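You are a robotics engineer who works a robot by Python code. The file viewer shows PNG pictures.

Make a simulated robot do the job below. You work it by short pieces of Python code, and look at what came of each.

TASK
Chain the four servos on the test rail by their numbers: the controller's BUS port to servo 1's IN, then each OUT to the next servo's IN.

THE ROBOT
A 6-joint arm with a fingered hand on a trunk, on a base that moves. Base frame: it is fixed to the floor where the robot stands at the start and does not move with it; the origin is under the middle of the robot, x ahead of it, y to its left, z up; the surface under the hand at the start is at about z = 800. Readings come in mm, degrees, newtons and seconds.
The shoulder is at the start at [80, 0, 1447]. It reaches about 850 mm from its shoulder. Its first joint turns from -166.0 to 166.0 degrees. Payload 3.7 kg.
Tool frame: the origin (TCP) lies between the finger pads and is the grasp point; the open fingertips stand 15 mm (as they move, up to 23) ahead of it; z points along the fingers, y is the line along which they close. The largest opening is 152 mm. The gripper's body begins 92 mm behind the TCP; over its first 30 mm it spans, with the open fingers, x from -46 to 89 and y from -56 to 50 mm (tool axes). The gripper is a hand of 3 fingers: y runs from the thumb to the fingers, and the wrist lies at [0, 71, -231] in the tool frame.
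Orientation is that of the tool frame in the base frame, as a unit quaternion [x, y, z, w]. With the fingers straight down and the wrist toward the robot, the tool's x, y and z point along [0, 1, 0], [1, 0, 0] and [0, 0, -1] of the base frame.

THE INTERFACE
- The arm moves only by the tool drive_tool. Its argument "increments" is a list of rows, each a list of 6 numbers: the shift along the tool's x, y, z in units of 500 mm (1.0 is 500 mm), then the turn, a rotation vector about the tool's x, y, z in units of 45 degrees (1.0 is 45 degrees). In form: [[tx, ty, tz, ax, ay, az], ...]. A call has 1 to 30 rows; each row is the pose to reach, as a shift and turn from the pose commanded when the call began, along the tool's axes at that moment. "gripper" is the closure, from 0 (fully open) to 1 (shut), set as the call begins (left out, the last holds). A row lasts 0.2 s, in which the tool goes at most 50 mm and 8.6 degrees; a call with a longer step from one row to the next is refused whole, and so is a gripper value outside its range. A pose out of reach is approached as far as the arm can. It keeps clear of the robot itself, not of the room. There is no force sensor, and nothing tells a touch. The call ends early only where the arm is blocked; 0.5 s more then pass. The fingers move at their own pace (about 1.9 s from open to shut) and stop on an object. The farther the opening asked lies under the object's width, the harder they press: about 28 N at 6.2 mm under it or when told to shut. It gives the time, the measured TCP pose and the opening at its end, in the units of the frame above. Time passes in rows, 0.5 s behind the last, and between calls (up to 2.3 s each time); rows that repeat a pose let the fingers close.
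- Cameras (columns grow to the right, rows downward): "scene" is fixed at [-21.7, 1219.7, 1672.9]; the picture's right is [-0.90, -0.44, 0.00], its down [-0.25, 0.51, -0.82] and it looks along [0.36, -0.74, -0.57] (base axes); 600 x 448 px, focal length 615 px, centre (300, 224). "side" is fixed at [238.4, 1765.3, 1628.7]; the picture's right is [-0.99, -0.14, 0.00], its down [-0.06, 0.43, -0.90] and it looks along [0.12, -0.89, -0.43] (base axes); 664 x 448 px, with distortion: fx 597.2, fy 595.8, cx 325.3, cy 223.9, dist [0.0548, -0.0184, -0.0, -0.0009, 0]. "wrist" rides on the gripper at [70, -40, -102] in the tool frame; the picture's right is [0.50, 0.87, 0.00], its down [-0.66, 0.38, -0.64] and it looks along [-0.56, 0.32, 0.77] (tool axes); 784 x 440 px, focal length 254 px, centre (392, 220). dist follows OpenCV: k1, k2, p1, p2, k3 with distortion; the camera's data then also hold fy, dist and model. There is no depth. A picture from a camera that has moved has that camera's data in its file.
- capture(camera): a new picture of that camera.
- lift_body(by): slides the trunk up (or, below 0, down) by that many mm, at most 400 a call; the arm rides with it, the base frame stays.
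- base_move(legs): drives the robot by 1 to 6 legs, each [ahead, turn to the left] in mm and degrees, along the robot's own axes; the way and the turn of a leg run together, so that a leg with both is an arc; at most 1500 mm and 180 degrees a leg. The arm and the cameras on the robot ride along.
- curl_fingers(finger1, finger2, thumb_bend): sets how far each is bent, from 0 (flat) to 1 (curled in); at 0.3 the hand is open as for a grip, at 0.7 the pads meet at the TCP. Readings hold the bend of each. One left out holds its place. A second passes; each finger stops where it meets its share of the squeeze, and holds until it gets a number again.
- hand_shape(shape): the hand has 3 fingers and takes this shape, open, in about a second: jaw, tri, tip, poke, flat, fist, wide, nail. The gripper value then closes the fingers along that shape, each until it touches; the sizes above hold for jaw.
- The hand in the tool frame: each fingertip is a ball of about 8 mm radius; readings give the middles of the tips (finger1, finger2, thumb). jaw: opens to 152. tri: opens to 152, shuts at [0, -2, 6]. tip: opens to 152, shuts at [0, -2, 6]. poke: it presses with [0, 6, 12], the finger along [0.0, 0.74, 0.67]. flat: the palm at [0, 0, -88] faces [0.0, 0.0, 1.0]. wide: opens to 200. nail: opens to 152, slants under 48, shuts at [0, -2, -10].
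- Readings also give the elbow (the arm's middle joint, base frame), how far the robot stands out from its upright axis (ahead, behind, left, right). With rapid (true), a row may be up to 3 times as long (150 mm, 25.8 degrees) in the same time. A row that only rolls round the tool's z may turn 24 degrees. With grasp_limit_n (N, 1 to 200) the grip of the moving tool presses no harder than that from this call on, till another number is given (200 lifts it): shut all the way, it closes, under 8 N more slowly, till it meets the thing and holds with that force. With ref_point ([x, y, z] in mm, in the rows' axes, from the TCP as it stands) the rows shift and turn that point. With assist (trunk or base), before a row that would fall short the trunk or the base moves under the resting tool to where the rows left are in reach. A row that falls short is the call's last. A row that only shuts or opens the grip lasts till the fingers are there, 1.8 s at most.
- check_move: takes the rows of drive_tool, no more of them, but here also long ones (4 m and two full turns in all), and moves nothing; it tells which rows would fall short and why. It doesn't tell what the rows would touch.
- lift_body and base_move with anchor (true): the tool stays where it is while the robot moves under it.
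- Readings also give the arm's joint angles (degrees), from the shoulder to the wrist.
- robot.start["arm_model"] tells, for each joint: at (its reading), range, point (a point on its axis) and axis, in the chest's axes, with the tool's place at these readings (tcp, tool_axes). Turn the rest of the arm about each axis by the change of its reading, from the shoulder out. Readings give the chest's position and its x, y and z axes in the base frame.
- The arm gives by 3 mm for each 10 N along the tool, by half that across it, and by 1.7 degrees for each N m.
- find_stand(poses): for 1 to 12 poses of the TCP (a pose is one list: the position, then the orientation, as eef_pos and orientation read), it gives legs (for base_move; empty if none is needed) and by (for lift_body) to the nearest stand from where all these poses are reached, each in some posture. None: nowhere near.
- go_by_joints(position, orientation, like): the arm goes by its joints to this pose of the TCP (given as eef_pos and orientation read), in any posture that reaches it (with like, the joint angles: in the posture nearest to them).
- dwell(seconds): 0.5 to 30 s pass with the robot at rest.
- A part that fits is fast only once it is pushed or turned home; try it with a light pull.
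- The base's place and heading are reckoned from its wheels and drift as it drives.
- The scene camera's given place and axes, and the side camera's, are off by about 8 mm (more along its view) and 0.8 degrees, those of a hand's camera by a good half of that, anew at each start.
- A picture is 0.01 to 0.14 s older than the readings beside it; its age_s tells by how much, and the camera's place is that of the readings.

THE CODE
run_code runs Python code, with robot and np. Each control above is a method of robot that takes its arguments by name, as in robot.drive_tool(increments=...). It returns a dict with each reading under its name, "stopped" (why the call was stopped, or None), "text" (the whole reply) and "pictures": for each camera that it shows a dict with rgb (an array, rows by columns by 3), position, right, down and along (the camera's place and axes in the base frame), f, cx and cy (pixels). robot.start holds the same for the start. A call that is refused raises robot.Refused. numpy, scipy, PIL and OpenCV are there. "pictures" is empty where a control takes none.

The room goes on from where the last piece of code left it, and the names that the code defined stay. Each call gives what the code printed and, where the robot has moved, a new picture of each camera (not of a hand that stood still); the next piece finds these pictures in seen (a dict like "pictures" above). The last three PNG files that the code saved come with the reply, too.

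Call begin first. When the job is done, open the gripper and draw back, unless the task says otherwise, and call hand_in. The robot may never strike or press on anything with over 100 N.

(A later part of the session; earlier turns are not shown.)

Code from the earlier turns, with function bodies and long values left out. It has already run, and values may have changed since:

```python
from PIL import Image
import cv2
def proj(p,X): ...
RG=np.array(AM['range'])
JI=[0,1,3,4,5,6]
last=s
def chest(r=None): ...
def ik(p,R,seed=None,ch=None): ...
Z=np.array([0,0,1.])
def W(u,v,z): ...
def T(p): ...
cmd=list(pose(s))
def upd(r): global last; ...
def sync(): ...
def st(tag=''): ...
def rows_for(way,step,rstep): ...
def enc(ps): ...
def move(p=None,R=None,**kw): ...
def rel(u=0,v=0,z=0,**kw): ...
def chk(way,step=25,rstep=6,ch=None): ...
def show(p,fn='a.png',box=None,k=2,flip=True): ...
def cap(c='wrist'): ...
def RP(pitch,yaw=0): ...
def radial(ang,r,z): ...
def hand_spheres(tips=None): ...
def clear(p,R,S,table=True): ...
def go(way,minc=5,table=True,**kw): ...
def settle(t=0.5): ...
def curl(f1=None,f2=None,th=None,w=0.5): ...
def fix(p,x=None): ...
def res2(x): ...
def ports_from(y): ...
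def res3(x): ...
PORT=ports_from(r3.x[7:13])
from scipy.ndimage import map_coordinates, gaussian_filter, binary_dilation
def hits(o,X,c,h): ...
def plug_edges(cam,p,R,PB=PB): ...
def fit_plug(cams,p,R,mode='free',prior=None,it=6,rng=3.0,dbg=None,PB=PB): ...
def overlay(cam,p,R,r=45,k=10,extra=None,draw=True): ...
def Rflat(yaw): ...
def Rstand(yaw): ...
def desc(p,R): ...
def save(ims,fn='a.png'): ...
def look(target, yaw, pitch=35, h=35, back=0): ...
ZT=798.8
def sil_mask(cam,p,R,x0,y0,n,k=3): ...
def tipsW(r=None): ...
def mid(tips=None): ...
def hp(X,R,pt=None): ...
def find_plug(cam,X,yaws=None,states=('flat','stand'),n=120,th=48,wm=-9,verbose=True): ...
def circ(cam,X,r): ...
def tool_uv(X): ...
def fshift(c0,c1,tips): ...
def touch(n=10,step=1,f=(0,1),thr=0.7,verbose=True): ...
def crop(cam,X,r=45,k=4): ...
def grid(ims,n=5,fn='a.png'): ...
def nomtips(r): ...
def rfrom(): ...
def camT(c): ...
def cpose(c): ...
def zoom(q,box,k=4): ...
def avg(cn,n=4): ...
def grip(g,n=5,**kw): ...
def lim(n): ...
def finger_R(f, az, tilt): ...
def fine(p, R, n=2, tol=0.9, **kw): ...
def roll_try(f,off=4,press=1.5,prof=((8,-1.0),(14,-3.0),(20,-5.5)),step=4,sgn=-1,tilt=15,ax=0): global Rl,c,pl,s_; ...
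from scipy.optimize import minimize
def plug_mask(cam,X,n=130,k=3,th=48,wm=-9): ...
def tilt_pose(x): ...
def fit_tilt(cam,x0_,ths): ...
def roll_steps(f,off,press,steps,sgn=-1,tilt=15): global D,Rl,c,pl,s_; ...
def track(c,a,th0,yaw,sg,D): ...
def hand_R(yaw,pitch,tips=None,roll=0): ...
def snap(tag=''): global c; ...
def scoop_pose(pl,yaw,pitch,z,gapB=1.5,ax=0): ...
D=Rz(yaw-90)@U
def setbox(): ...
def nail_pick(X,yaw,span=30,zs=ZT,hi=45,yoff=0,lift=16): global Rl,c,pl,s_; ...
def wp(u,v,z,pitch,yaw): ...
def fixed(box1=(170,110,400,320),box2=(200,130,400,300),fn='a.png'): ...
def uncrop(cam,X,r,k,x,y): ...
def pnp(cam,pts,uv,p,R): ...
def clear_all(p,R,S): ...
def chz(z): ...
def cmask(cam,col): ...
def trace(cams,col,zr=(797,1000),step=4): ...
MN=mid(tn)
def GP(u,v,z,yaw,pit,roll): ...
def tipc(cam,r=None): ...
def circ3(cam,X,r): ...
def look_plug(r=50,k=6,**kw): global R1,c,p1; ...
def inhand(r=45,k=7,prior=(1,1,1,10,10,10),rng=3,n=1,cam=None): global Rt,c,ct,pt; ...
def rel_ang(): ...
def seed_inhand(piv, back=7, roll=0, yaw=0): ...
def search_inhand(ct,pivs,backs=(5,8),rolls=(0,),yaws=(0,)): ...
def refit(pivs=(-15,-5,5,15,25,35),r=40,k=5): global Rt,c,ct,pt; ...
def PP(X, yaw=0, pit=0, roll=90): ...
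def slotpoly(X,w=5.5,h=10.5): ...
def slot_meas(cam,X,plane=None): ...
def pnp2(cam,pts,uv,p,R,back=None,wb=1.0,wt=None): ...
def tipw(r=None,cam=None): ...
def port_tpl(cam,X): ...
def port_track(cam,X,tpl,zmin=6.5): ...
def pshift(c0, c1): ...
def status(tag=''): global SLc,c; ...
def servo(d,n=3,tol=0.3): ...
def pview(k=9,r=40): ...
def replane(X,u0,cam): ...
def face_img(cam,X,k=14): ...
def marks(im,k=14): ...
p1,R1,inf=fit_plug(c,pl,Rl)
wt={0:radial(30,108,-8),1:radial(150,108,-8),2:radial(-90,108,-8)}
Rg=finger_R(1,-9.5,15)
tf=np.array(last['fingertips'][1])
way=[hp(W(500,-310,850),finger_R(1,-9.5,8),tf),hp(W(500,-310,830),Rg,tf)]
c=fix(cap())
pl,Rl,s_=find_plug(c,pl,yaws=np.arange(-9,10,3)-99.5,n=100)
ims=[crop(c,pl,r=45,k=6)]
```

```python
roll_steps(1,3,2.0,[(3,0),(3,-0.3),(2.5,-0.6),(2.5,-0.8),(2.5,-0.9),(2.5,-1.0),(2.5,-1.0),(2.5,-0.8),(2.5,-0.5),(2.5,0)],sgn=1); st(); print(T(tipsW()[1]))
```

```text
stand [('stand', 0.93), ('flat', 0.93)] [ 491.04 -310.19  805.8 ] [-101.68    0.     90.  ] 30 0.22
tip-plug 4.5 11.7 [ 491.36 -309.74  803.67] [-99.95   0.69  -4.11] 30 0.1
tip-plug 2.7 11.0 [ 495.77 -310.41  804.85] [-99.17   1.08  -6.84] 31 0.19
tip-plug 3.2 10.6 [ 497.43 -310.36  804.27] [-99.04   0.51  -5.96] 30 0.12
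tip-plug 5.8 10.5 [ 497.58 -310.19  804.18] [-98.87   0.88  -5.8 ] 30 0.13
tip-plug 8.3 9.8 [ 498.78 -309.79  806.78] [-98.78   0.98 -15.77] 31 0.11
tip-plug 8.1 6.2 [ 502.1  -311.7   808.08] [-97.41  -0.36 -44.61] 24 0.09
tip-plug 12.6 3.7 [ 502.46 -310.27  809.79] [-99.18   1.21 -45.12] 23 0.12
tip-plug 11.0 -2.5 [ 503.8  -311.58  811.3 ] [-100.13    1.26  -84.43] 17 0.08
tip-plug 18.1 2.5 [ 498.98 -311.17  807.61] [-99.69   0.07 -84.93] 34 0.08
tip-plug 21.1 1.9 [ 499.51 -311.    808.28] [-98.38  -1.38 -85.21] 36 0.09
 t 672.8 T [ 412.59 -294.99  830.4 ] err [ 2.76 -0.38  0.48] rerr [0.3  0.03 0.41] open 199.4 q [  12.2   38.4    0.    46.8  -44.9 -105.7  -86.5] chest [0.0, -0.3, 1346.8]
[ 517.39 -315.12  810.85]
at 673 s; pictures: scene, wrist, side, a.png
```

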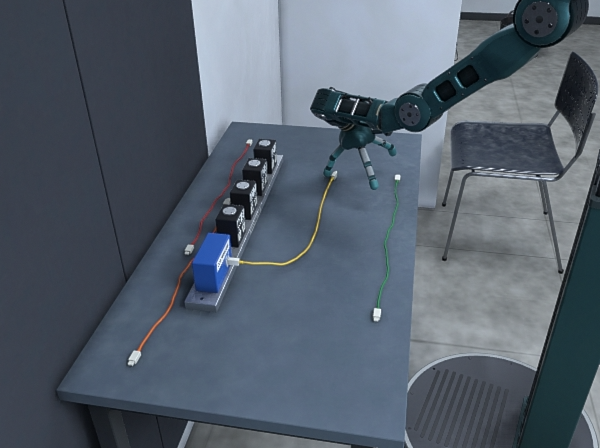

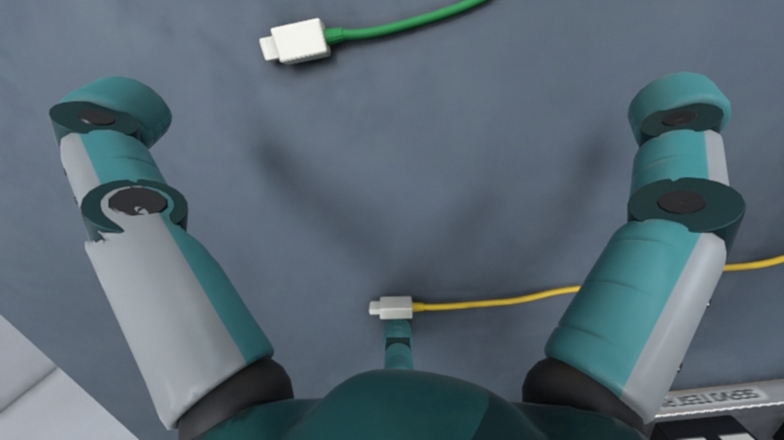

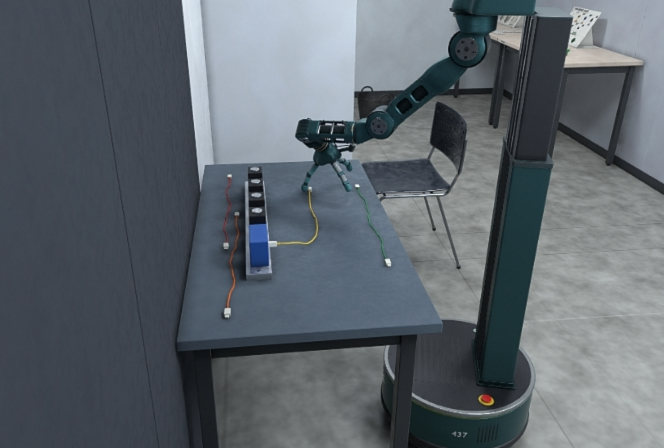

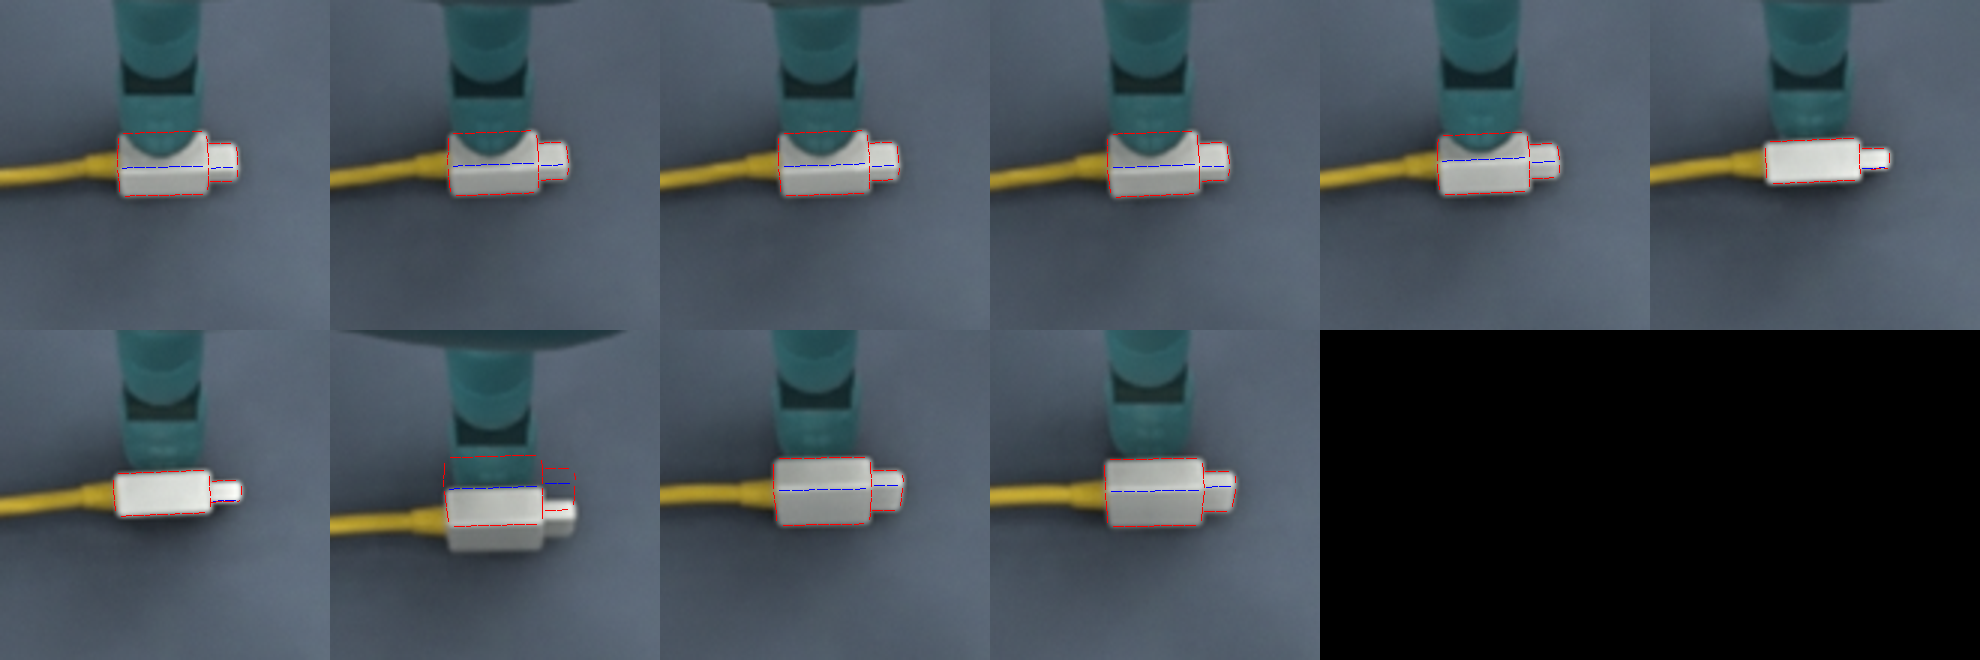

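```python
move(cmd[0]+D*5+Z*25); 
go([(W(485,-305,870),RP(0,20))]); upd(robot.hand_shape(shape='jaw')); grip(0.75,6,grasp_limit_n=200)
go([(W(505,-305,850),RP(0,40))]); settle(); c=fix(cap())
pl,Rl,s_=find_plug(c,W(499,-311,805),yaws=np.arange(-112,-85,3))
p1,R1,inf=fit_plug(c,pl,Rl); print(desc(p1,R1),inf)
save([overlay(c,p1,R1,r=40,k=10),overlay(c,p1,R1,r=40,k=10,draw=False)],'b.png'); st()
```

```text
stand [('stand', 0.89), ('flat', 0.85)] [ 500.84 -310.3   805.8 ] [-99.49   0.    90.  ] 43 0.21
(array([ 501.  , -310.16,  805.35]), array([-99.11,  -1.31,  90.03])) {'n': 44, 'rms': 0.21, 'sd': array([0.21, 0.6 , 0.17, 0.44, 0.31, 0.94])}
 t 681.7 T [ 508.22 -304.59  848.8 ] err [ 3.22  0.41 -1.2 ] rerr [-0.    0.    0.09] open 37.5 q [  11.4   31.1    0.    68.4  -32.2  -75.3 -125.4] chest [-0.2, -0.3, 1346.8]
at 682 s; pictures: scene, wrist, side, b.png
```

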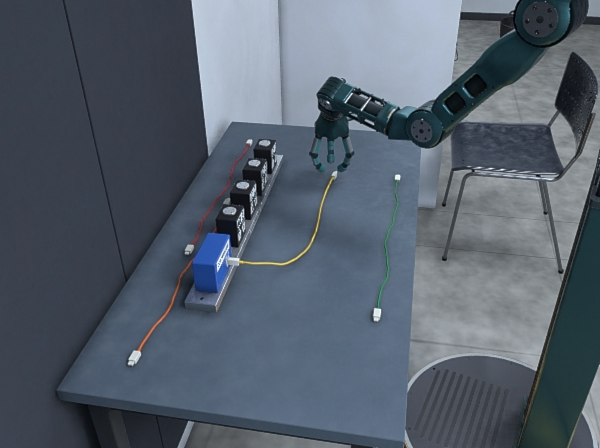

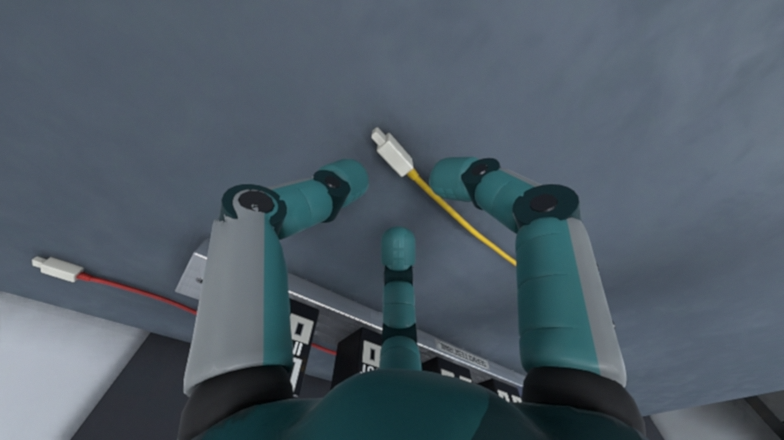

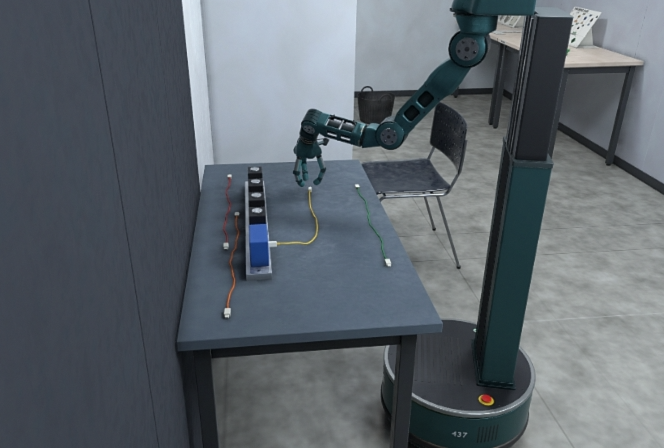

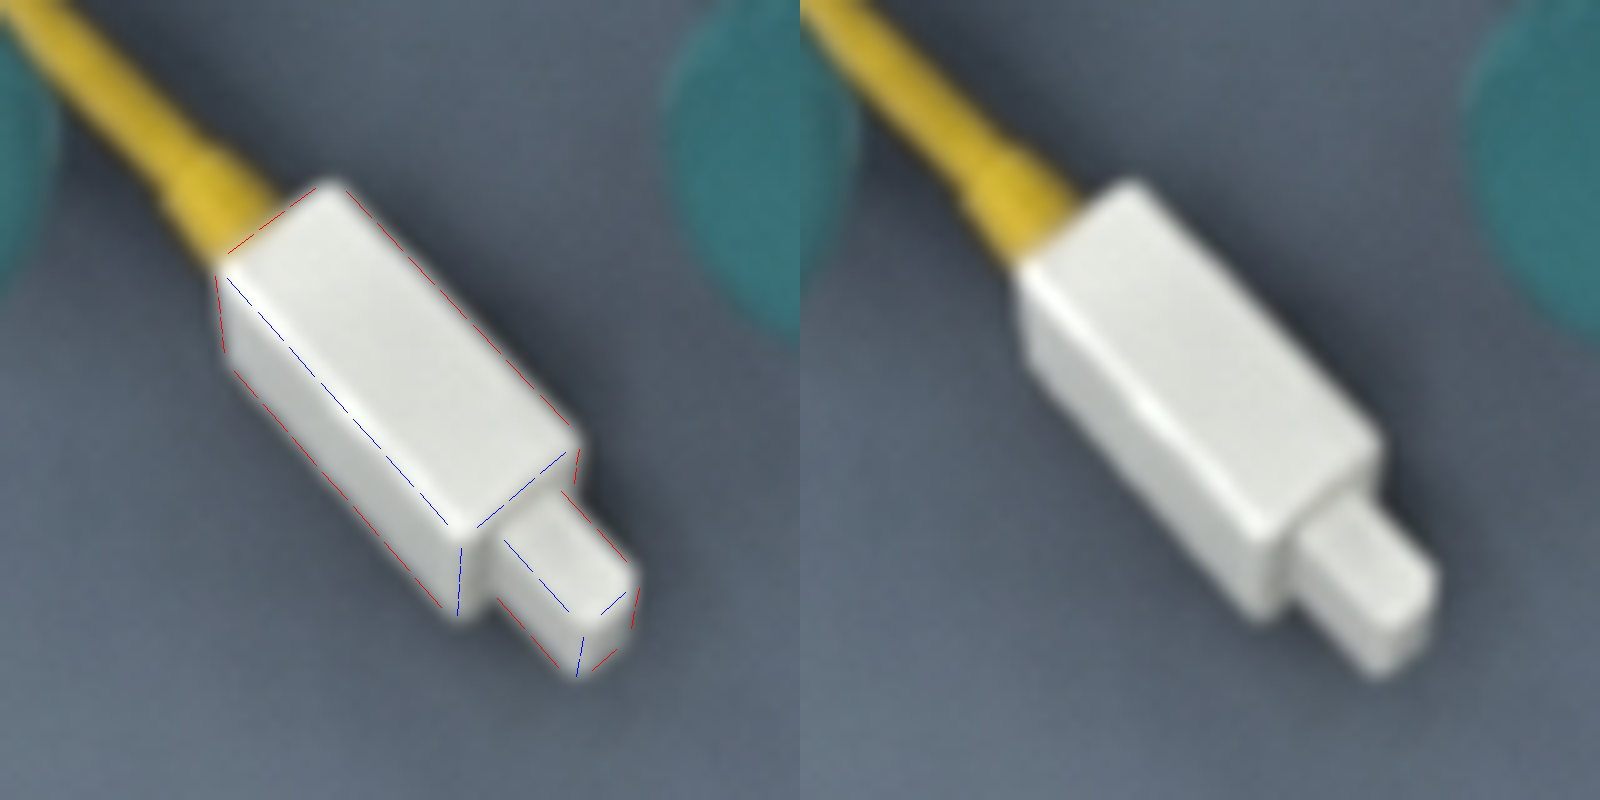

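```python
sync()
RG[3,0]=20.0
def scan(way,zs=range(1200,1481,20),q0=None,start=None):
    out=[]; sv=list(cmd)
    if start is not None: cmd[0],cmd[1]=start
    rows=rows_for(way,30,10); cmd[0],cmd[1]=sv
    for z in zs:
        q=np.array(last['joint angles'] if q0 is None else q0,float); worst=0; mg=99; ch=chz(z)
        for p,R in rows:
            q,e=ik(p,R,q,ch); worst=max(worst,e); mg=min(mg,np.min(np.minimum(q[JI]-RG[JI,0],RG[JI,1]-q[JI])))
            if worst>30: break
        out.append((z,round(worst) if worst>0.5 else f'ok{mg:.0f}'))
    print(out)
curl(0.6,0.0,0.6); curl(0.6,0.0,0.6)
Xp=T(pl+Rl[:,0]*-5); print(Xp)
wayA=[GP(500,-300,845,0,30,0),GP(Xp[0],Xp[1],835,-60,30,0),GP(Xp[0],Xp[1],828,-99.3,27,0),GP(Xp[0],Xp[1],809.5,-99.3,27,0)]
scan(wayA,range(1260,1381,15))
```

```text
bend [0.6, 0.04, 0.6] tips [[24.8, 14.2, 5.8], [-98.6, 56.6, -11.4], [-0.8, -27.7, 5.4]]
bend [0.6, 0.02, 0.6] tips [[24.8, 14.2, 5.8], [-98.3, 56.5, -11.7], [-0.8, -27.7, 5.4]]
[ 501.66 -305.37  805.8 ]
[(1260, 42), (1275, 33), (1290, 24), (1305, 16), (1320, 6), (1335, 9), (1350, 14), (1365, 19), (1380, 25)]
at 685 s; pictures: scene, wrist, side
```

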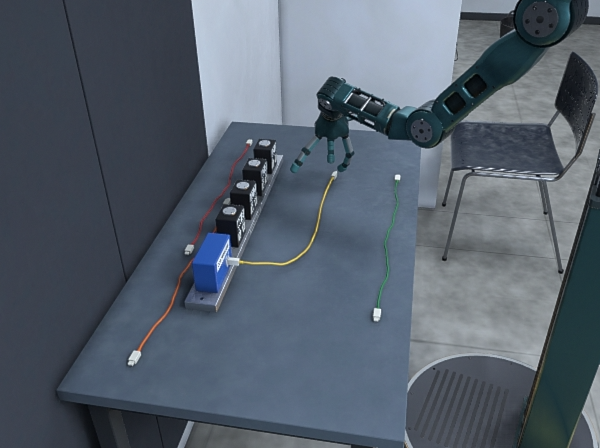

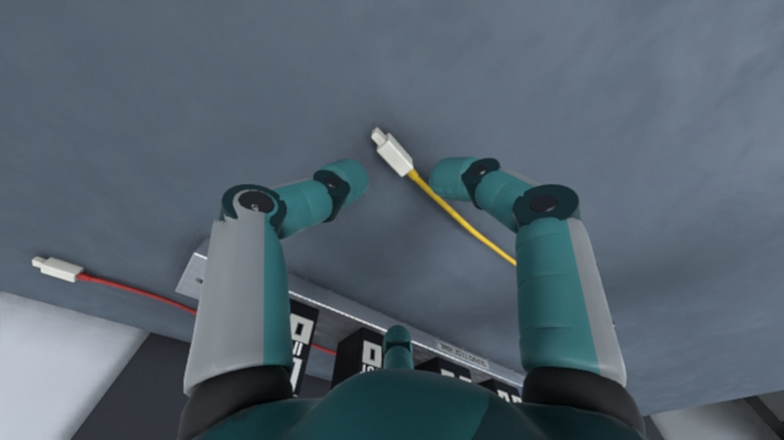

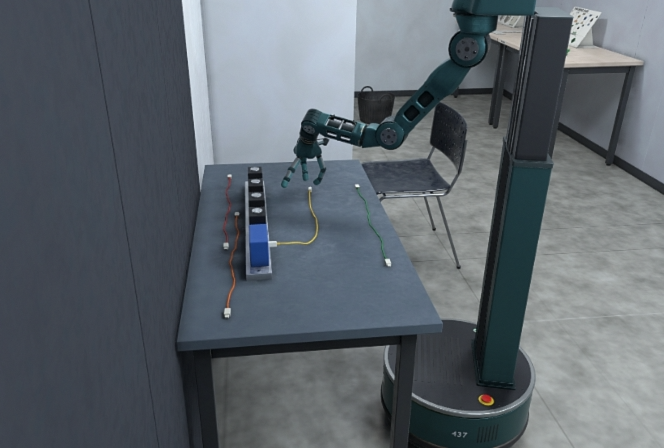

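```python
q=avg('side',2); q2=avg('scene',2)
def draw(cam,k=2):
    im=cv2.resize(cam['rgb'],None,fx=k,fy=k,interpolation=cv2.INTER_CUBIC)
    def pl_(P,col): cv2.polylines(im,[np.round(proj(cam,np.array(P,float))*k).astype(np.int32)],False,col,1)
    pl_([(0,0,z) for z in (0,300,800,1300)],(255,0,0))
    pl_([(-100,0,z) for z in (300,800,1300)],(255,255,0))
    t=np.linspace(0,2*np.pi,40); pl_([(270*np.cos(a),270*np.sin(a),280) for a in t],(255,0,255))
    pl_([W(244,v,799) for v in (-600,0,600)],(0,255,0)); pl_([W(244,0,799),(0,0,799),(-100,0,799)],(0,255,255))
    return im
Image.fromarray(draw(q)).save('a.png'); Image.fromarray(draw(q2)).save('b.png')
```

```text
at 685 s; pictures: a.png, b.png
```

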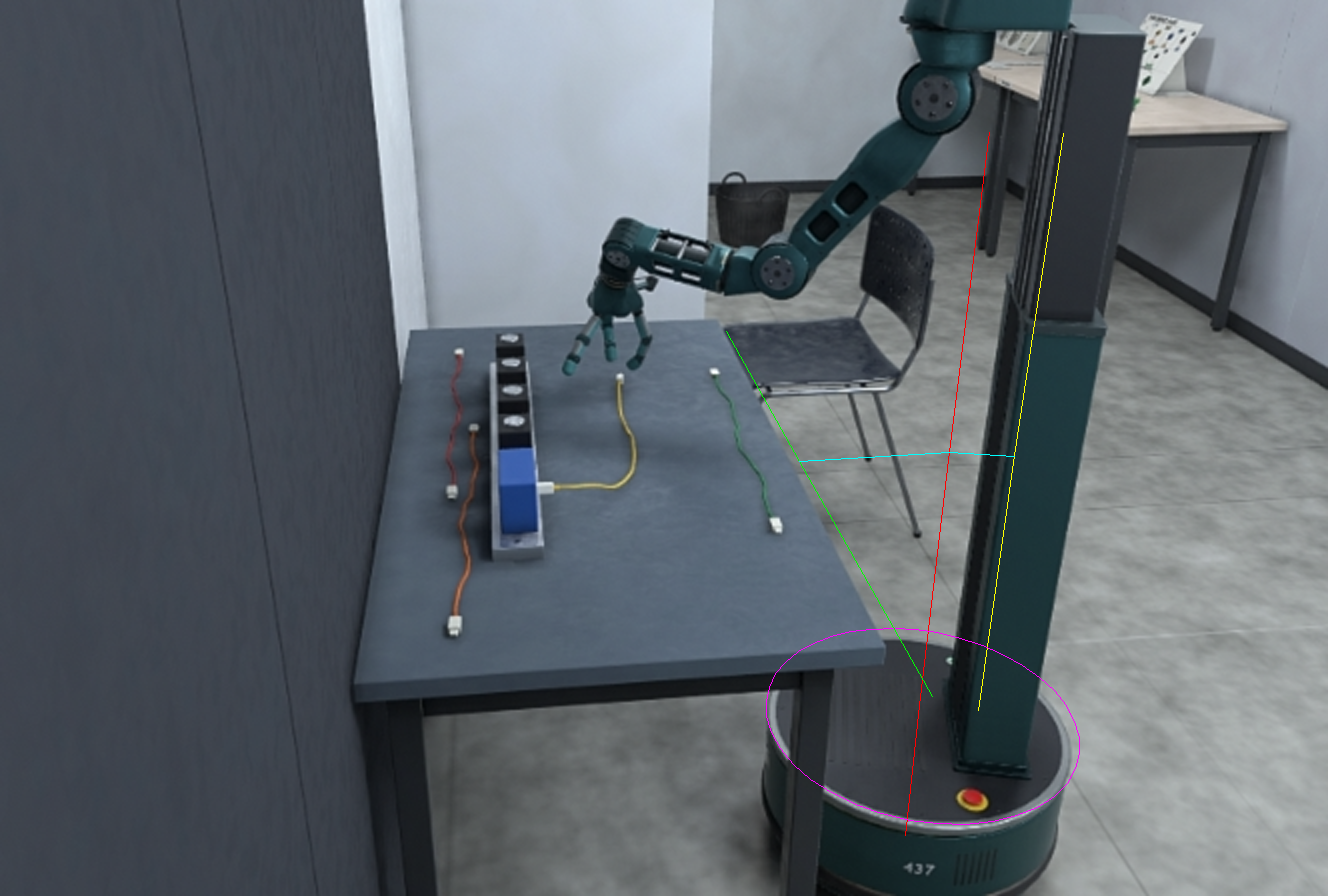

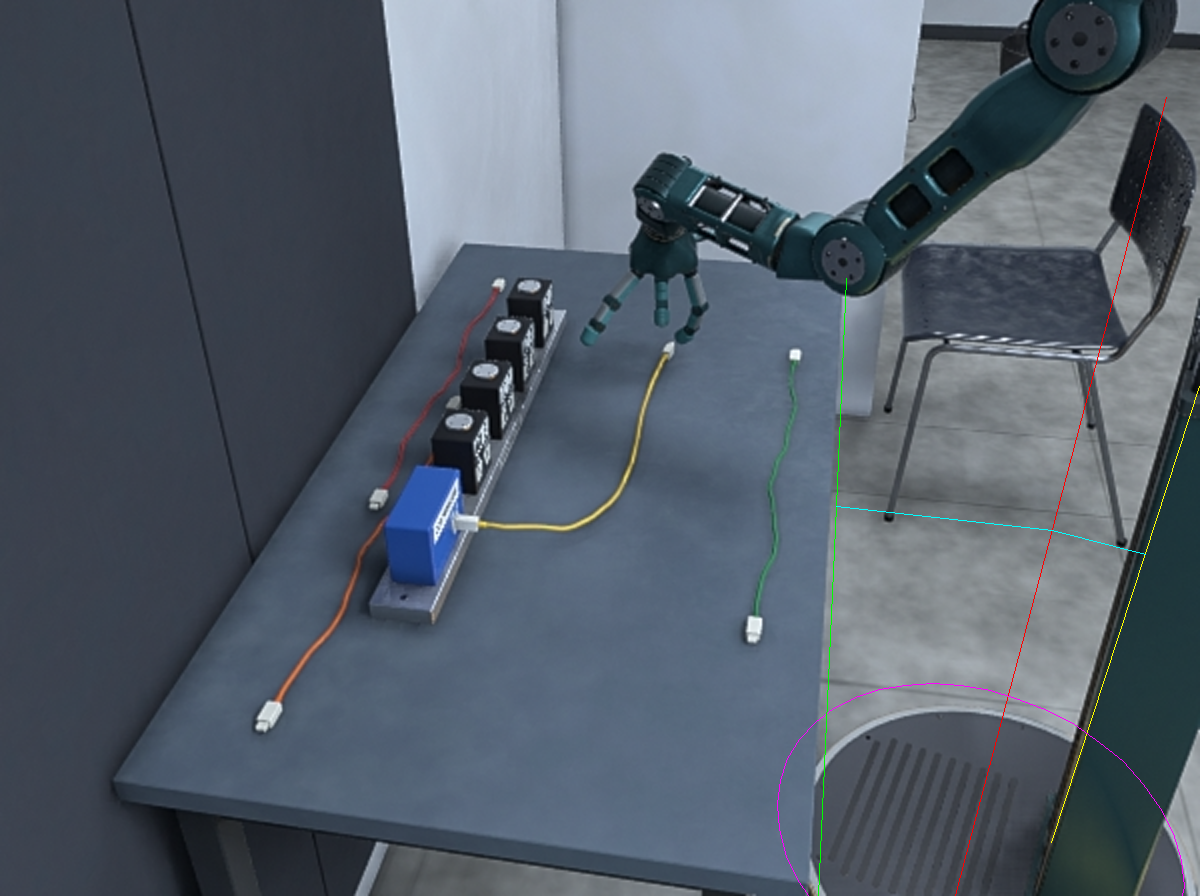

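```python
def chx(dx,z):
    cc,CC=chest(); cc=cc.copy(); cc[2]=z; cc[0]+=dx; return cc,CC
tests={'pinch':GP(Xp[0],Xp[1],809.5,-99.3,27,0),'pinch+40':GP(Xp[0],Xp[1],850,-99.3,27,0),'1in':GP(650,-52,845,0,27,0),'1in-60':GP(590,-52,850,0,27,0),'2out':GP(650,-317,845,0,27,0),'3in':GP(650,62,845,0,27,0),'red':(W(771,100,800),RP(0,90)),'redup':(W(771,100,950),RP(0,90)),'greenL':(W(320,235,800),RP(0,90)),'greenR':(W(310,-335,800),RP(0,-90)),'front':GP(680,116,900,92,22,-83)}
for dx in (100,140):
  for n,(p,R) in tests.items():
    ok=[]
    for z in range(1180,1481,20):
        seeds=[[-28,14,0,70,-160,-35,17]] if n=='front' else [[0,30,0,60,-20,-90,-60],[-30,30,0,60,-20,-80,-130],[20,30,0,50,0,-100,10]]
        e=min(ik(p,R,s,chx(dx,z))[1] for s in seeds)
        if e<0.5: ok.append(z)
    print(dx,n,(ok[0],ok[-1]) if ok else None)
```

```text
100 pinch (1400, 1440)
100 pinch+40 (1440, 1480)
100 1in (1280, 1480)
100 1in-60 (1320, 1480)
100 2out (1180, 1460)
100 3in (1320, 1480)
100 red (1180, 1240)
100 redup (1180, 1380)
100 greenL (1320, 1480)
100 greenR (1440, 1480)
100 front (1180, 1400)
140 pinch (1420, 1480)
140 pinch+40 (1460, 1480)
140 1in (1320, 1480)
140 1in-60 (1340, 1480)
140 2out (1180, 1480)
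140 3in (1360, 1480)
140 red (1180, 1300)
140 redup (1180, 1460)
140 greenL (1340, 1480)
140 greenR (1440, 1480)
140 front (1180, 1400)
at 685 s; pictures: none, as the robot has not moved
```

```python
upd(robot.lift_body(by=90)); settle(); sync(); st()
print(ik(*cmd,ch=chx(110,1438)))
upd(robot.base_move(legs=[[110,0]],anchor=True)); settle(); sync(); st(); print(last['robot x, y, heading'])
views=[]
for u,v in ((560,-230),(560,-60)):
    go([GP(u,v,875,0,35,0)]); settle(); views.append(fix(avg('wrist',2)))
ims=[]
for cam in views:
    im=cv2.resize(cam['rgb'],None,fx=2,fy=2,interpolation=cv2.INTER_CUBIC)
    for n,X in PORT.items(): cv2.polylines(im,[np.round(proj(cam,slotpoly(X))*2).astype(np.int32)],True,(255,0,255),1)
    ims.append(im[::-1,::-1][200:700])
grid(ims,1)
```

```text
t 686.9 T [ 507.29 -303.82  940.1 ] err [0. 0. 0.] rerr [0. 0. 0.] open 32.7 q [  11.4   31.1    0.    67.9  -32.2  -74.9 -125.2] chest [0.0, 0.6, 1438.2]
(array([  14.99,   11.88,    0.  ,   98.74,  -29.43,  -83.  , -134.32]), 1.0305696813357315e-13)
 t 690.4 T [ 511.19 -302.51  939.6 ] err [0. 0. 0.] rerr [0. 0. 0.] open 32.7 q [  14.8   12.     0.    98.5  -29.7  -83.1 -134.1] chest [113.6, -1.0, 1438.0]
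[113.3, -1.9, -0.2]
at 696 s; pictures: scene, wrist, side, a.png
```

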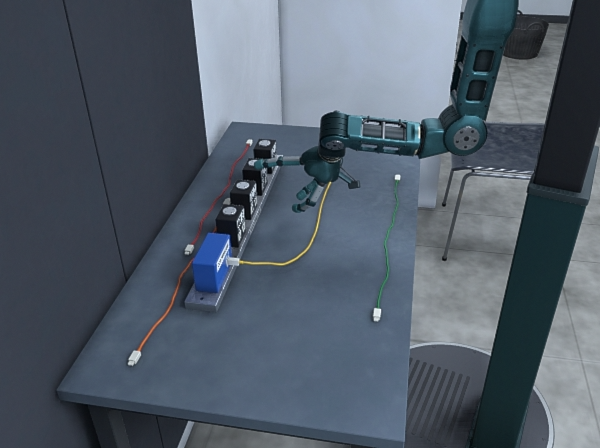

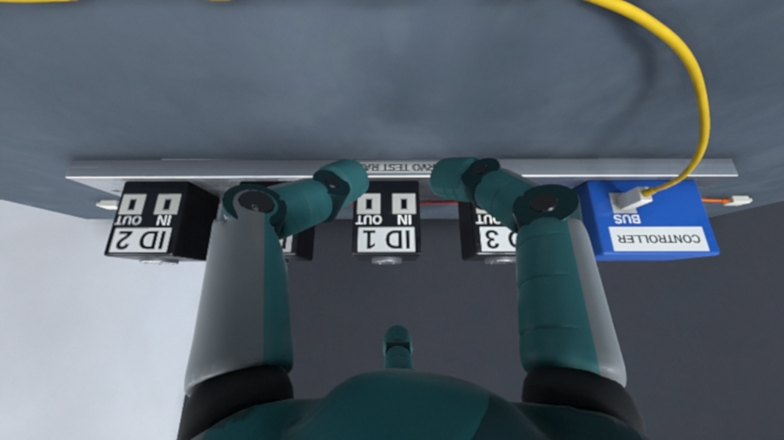

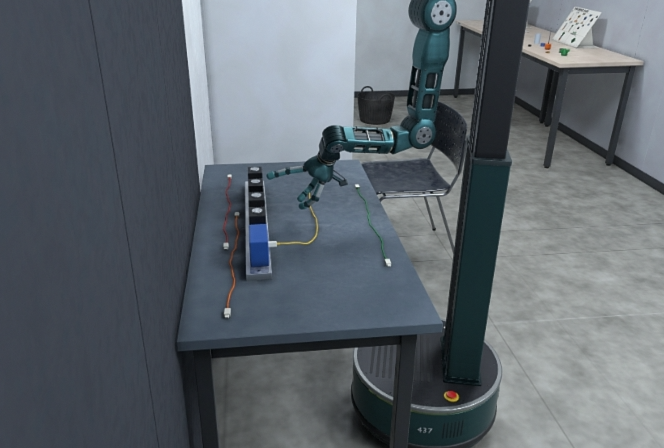

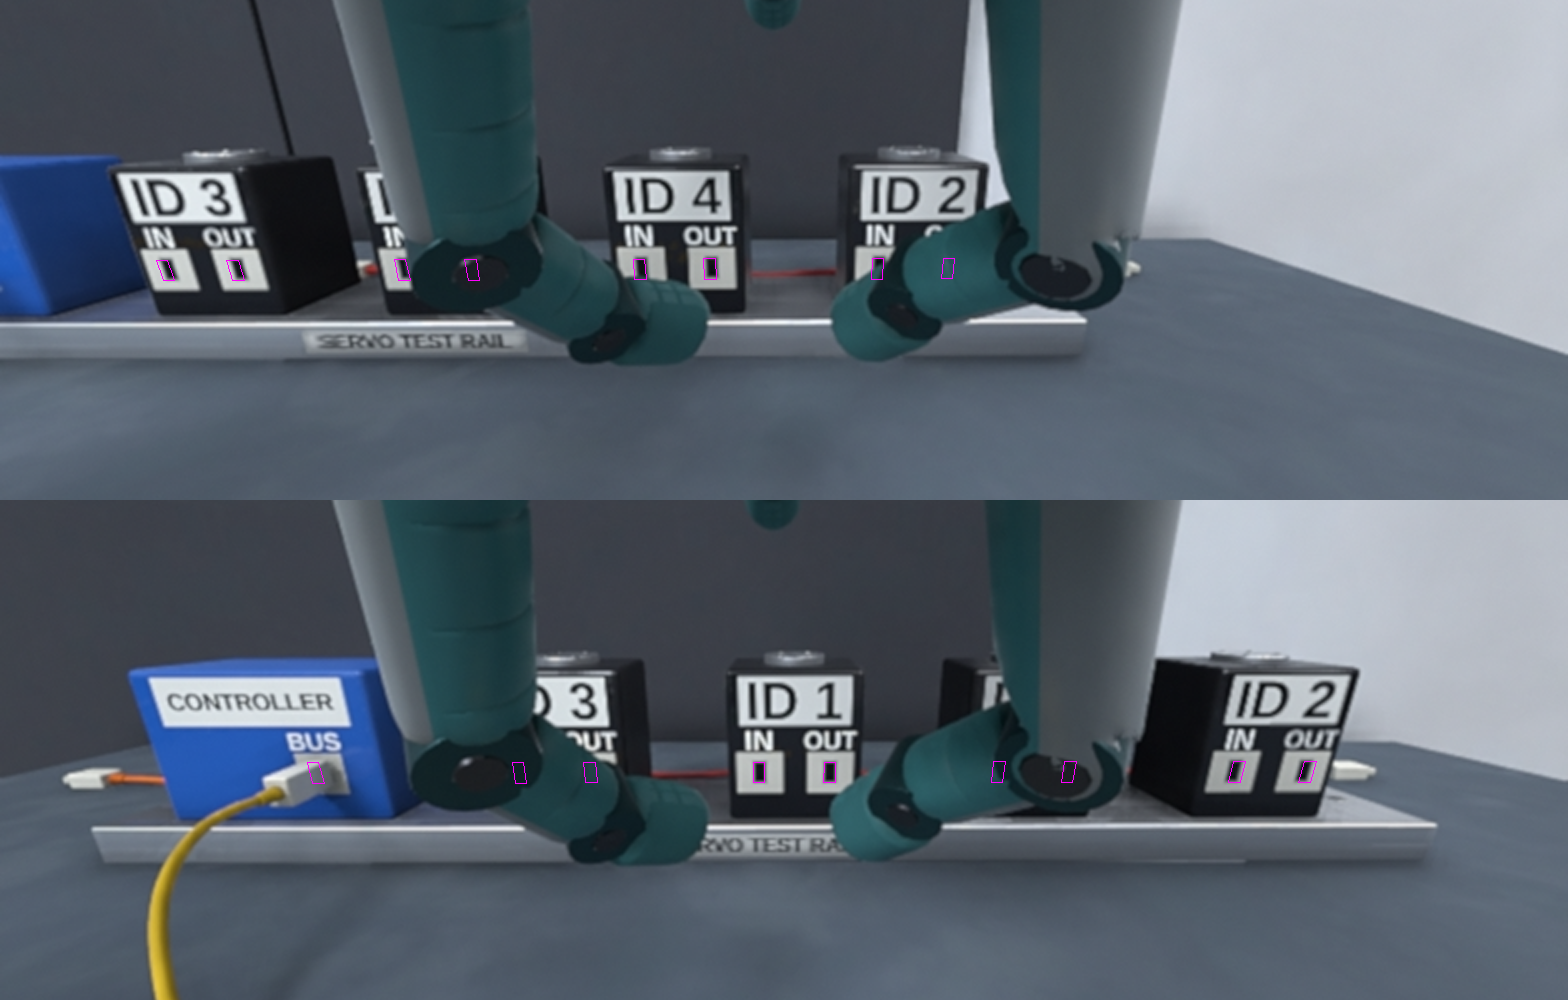

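```python
def tool_plug(c,p,R):
    ph,Rh=cpose(c); return Rh.T@(p-ph),Rh.T@R
def stand_approach(X,yaw,pit=27,back=4.5,zt=ZT):
    global pl,Rl,s_,c
    def tgt(z): 
        P=T(pl-Rl[:,0]*back); return GP(P[0],P[1],z,desc(pl,Rl)[1][0],pit,0)
    pl,Rl=np.array(X),Rstand(yaw)
    go([tgt(zt+36)],table=False); settle(); c=fix(cap())
    pl,Rl,s_=find_plug(c,pl,yaws=np.arange(-9,10,3)+yaw,states=('stand',))
    p,R=tgt(zt+15); go([(p+(cmd[0]-cpose(c)[0]),R)],table=False,step=8); settle(); c=fix(cap())
    pl,Rl,s_=find_plug(c,pl,yaws=np.arange(-6,7,3)+desc(pl,Rl)[1][0],states=('stand',))
    p,R=tgt(zt+10.5); go([(p+(cmd[0]-cpose(c)[0]),R)],table=False,step=8); settle()
    curl(0.645,None,0.645); c=fix(cap()); pl,Rl,inf=fit_plug(c,pl,Rl,'table',rng=2.5)
    a,B=tool_plug(c,pl,Rl); print('tips in plug',((np.array(last['fingertips'])[[0,2]]-a)@B).round(1).tolist(),'final mid',((MN-a)@B).round(1),inf['n'])
    return overlay(c,pl,Rl,r=45,k=8,extra=tipc(c))
way=[GP(505,-290,870,-10,32,0),GP(502,-305,845,-60,30,0),GP(502,-305,835,-99,27,0)]
chk(way); go(way)
save([stand_approach(W(501,-310.2,805.8),-99.3)]); st()
```

```text
chk worst 0.0 margin 4.0 end [  11.09   26.11    0.     53.45  -14.02 -110.72   19.39]
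stand [('stand', 0.76)] [ 502.34 -310.73  805.8 ] [-99.82   0.    90.  ] 28 0.18
stand [('stand', 0.46)] [ 505.35 -298.31  805.8 ] [-99.16   0.    90.  ] 11 0.21
bend [0.66, 0.02, 0.66] tips [[13.7, 8.2, 6.4], [-98.3, 56.5, -11.7], [0.5, -13.4, 5.8]]
tips in plug [[-3.2, 3.5, -13.8], [-2.8, 4.5, 11.5]] final mid [-3.1  4.1  0.2] 6
 t 706.7 T [ 504.76 -298.02  819.4 ] err [-0.34 -1.72  0.35] rerr [-0.11 -0.01 -0.32] open 11.4 q [   9.7   28.8    0.    43.1  -12.6 -103.7   23.1] chest [113.7, 0.8, 1437.9]
at 707 s; pictures: scene, wrist, side, a.png
```

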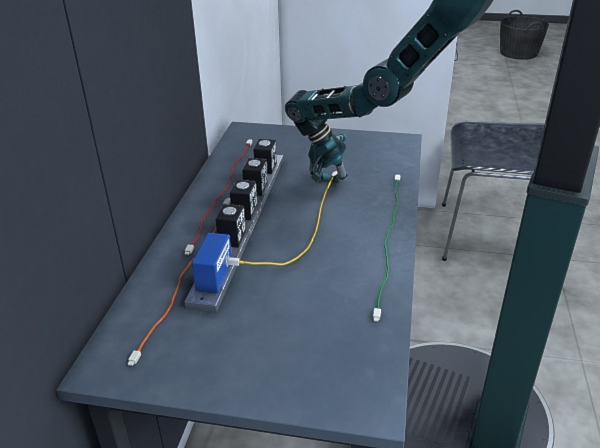

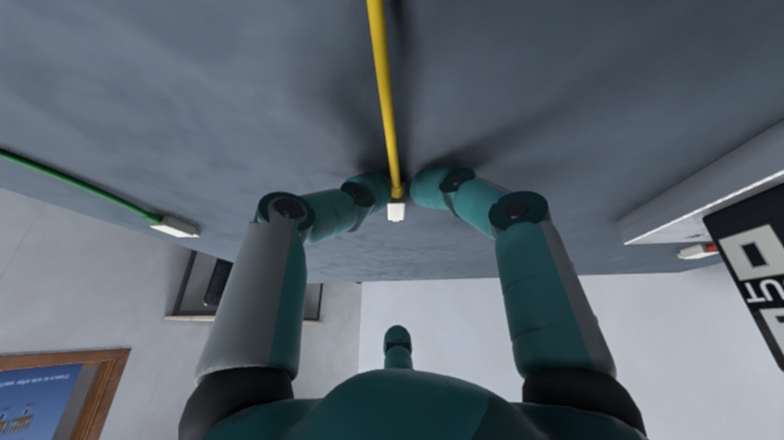

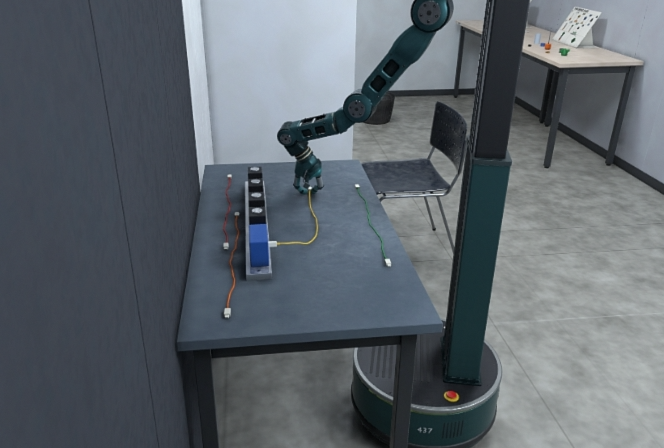

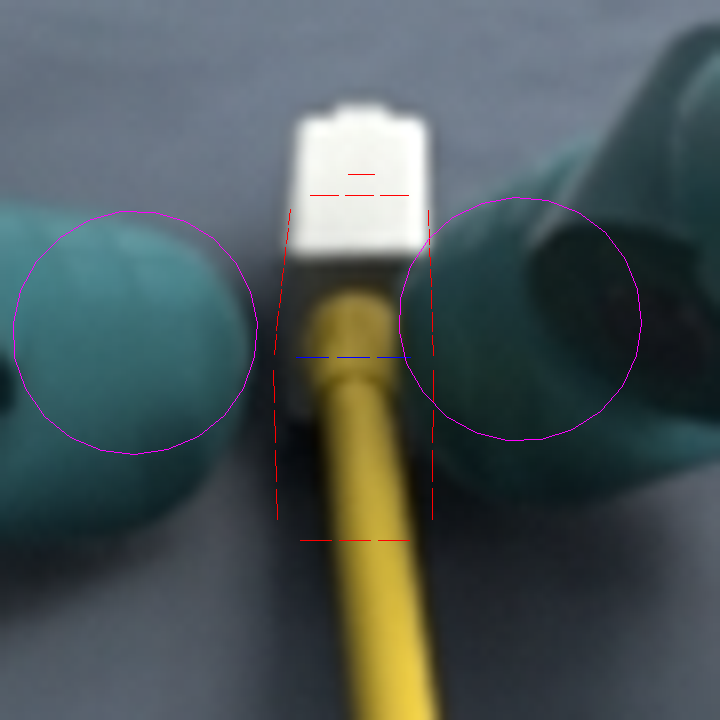

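```python
def top_fit(cam,X,yaw,w=5,L=12,span=(16,6),dy=(-6,0,6)):
    # rectangle of the bright top face on the horizontal plane through X
    g=gaussian_filter(cam['rgb'].astype(float).min(2),0.6); z=X[2]
    P=[];N=[]
    for x in np.linspace(-L+2,L-2,9): P+=[(x,w-.2),(x,-w+.2)];N+=[(0,1),(0,-1)]
    for y in np.linspace(-w+1.5,w-1.5,5): P+=[(-L+.3,y)]*2;N+=[(-1,0)]*2
    for y in (-w+1.2,w-1.2): P+=[(L-.3,y)]*3;N+=[(1,0)]*3
    P=np.array(P);N=np.array(N,float)*[1.6,0.8]
    def sc(x):
        R=Rflat(x[2])[:,:2]; o=X+Rflat(yaw)[:,:2]@x[:2]
        uv=proj(cam,np.vstack([(P-N)@R.T,(P+N)@R.T])+o)-.5; s=map_coordinates(g,[uv[:,1],uv[:,0]],order=1,mode='nearest')
        d=s[:len(P)]-s[len(P):]; return -np.mean(np.sign(d)*np.abs(d)**0.8)
    x0=min(((a,b,yaw+d) for a in np.arange(-span[0],span[0]+.1,1.5) for b in np.arange(-span[1],span[1]+.1,1) for d in dy),key=lambda x:sc(np.array(x)))
    x0=np.array(x0,float); r=minimize(sc,x0,method='Nelder-Mead',options=dict(initial_simplex=np.vstack([x0,x0+np.diag([1,.5,2])]),xatol=.03,fatol=.01))
    return X+Rflat(yaw)[:,:2]@r.x[:2],r.x[2],-r.fun
def stand_fit(cam,X,yaw,zt=ZT,**kw):
    global pl,Rl
    o,y,s=top_fit(cam,np.r_[X[:2],zt+14],yaw,**kw); pl,Rl=o-7*Z,Rstand(y); print('stand_fit',T(pl).round(1),round(y,1),round(s,1)); return y
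curl(0.6,None,0.6); c=fix(cap()); y=stand_fit(c,W(502,-310.5,0),-99.5); ims=[overlay(c,pl,Rl,r=45,k=6)]
def stand_tgt(z,pit=27,back=4.5):
    P=T(pl-Rl[:,0]*back); return GP(P[0],P[1],z,desc(pl,Rl)[1][0],pit,0)
p,R=stand_tgt(ZT+11); go([(p+(cmd[0]-cpose(c)[0]),R)],table=False,step=6); settle()
curl(0.635,None,0.635); c=fix(cap()); y=stand_fit(c,pl,y,span=(5,3))
def rep():
    a,B=tool_plug(c,pl,Rl); print('tips in plug',((np.array(last['fingertips'])[[0,2]]-a)@B).round(1).tolist(),'final mid',((MN-a)@B).round(1)); return (MN-a)@B
rep(); ims.append(overlay(c,pl,Rl,r=45,k=6,extra=tipc(c))); save(ims)
```

```text
bend [0.61, 0.02, 0.61] tips [[22.3, 12.7, 7.2], [-98.3, 56.5, -11.7], [0.1, -29.6, 8.4]]
stand_fit [ 502.5 -314.5  805.8] -99.6 40.9
bend [0.6, 0.02, 0.65] tips [[24.2, 14.6, 6.7], [-98.3, 56.5, -11.7], [-0.1, -20.8, 7.5]]
stand_fit [ 505.8 -315.7  805.8] -98.6 41.4
tips in plug [[-8.7, 4.6, -23.1], [-6.7, 5.5, 19.7]] final mid [-4.3  8.1  1.7]
at 712 s; pictures: scene, wrist, side, a.png
```

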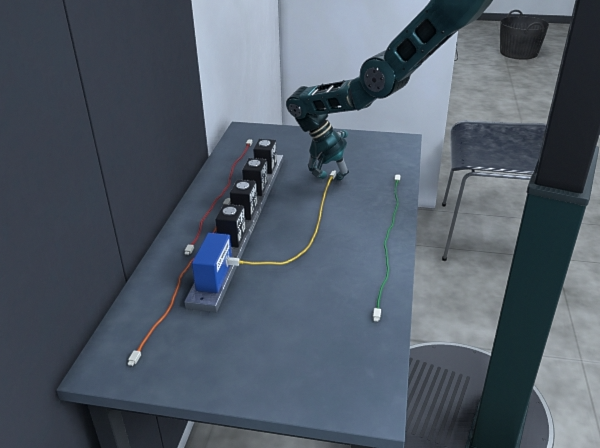

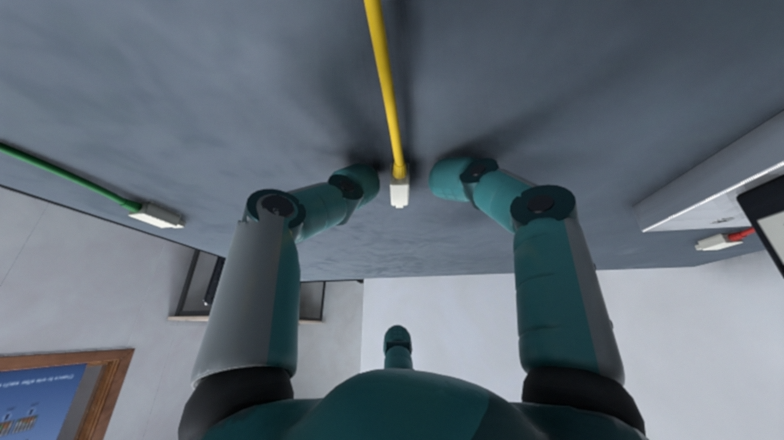

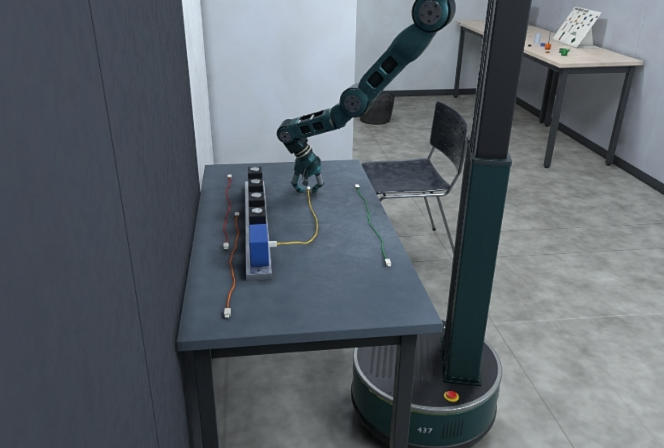

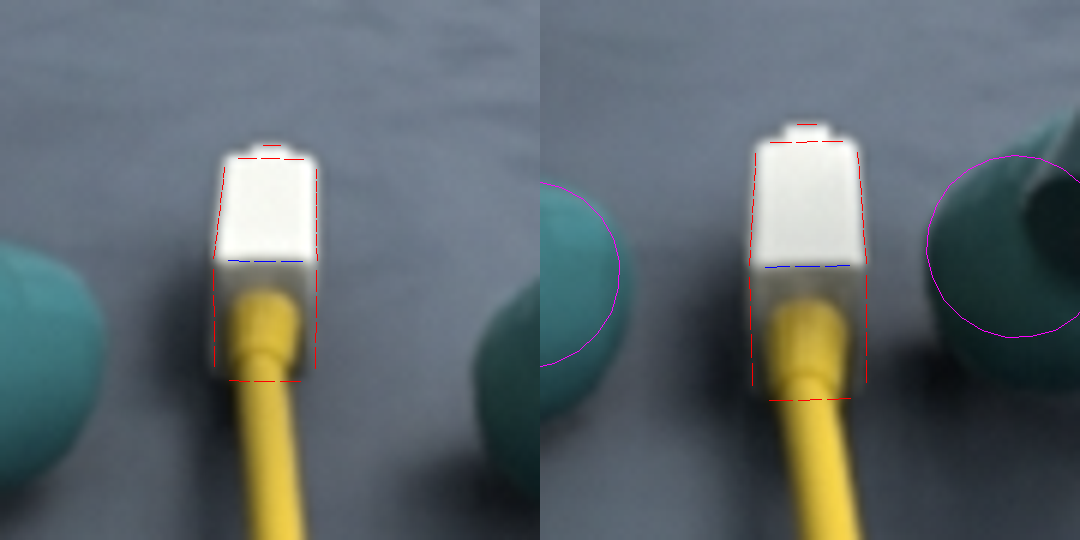

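```python
st(); rel(z=4,hold=2); curl(0.645,None,0.645); c=fix(cap()); y=stand_fit(c,pl,y,span=(6,4)); m=rep(); st()
ims=[overlay(c,pl,Rl,r=45,k=6,extra=tipc(c))]
def center(ytgt,back=5.0):
    t=np.array(last['fingertips'])[[0,2]]; a,B=tool_plug(c,pl,Rl); m=(t.mean(0)-a)@B; mf=(MN-a)@B
    d=Rl@np.array([-back-mf[0],ytgt-m[1],-m[2]]); move(cmd[0]+d,hold=2,step=4); return d
print(T(center(4.5))); c=fix(cap()); y=stand_fit(c,pl,y,span=(4,3)); rep(); st()
ims.append(overlay(c,pl,Rl,r=45,k=6,extra=tipc(c))); save(ims)
```

```text
t 711.8 T [ 505.16 -315.57  822.4 ] err [ 1.57 -1.34  9.85] rerr [-0.14 -0.17 -0.54] open 26.6 q [  11.9   32.4    0.    36.6  -13.2 -100.6   22.3] chest [109.3, 2.1, 1437.0]
bend [0.65, 0.02, 0.64] tips [[15.4, 9.0, 6.0], [-98.3, 56.5, -11.7], [-0.3, -17.7, 4.9]]
stand_fit [ 502.6 -316.5  805.8] -96.5 42.9
tips in plug [[-4.9, 4.9, -15.1], [-7.1, 6.2, 15.8]] final mid [-4.6  5.6  0.4]
 t 714.6 T [ 504.1  -315.28  819.3 ] err [ 0.51 -1.05  2.75] rerr [ 0.02  0.21 -0.21] open 16.4 q [  11.9   31.8    0.    37.4  -13.4 -100.9   21.9] chest [112.5, 0.6, 1437.5]
[ 0.37  0.33 -1.06]
stand_fit [ 503.3 -316.7  805.8] -96.8 39.7
tips in plug [[-6.6, 5.4, -14.0], [-10.3, 5.2, 18.6]] final mid [-6.3  6.2  1.5]
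 t 715.7 T [ 504.05 -312.88  821.2 ] err [0.08 1.02 5.72] rerr [ 0.19  0.47 -0.34] open 19.6 q [  11.8   32.     0.    36.9  -13.2 -101.1   22.1] chest [110.8, 2.2, 1439.0]
at 716 s; pictures: scene, wrist, side, a.png
```

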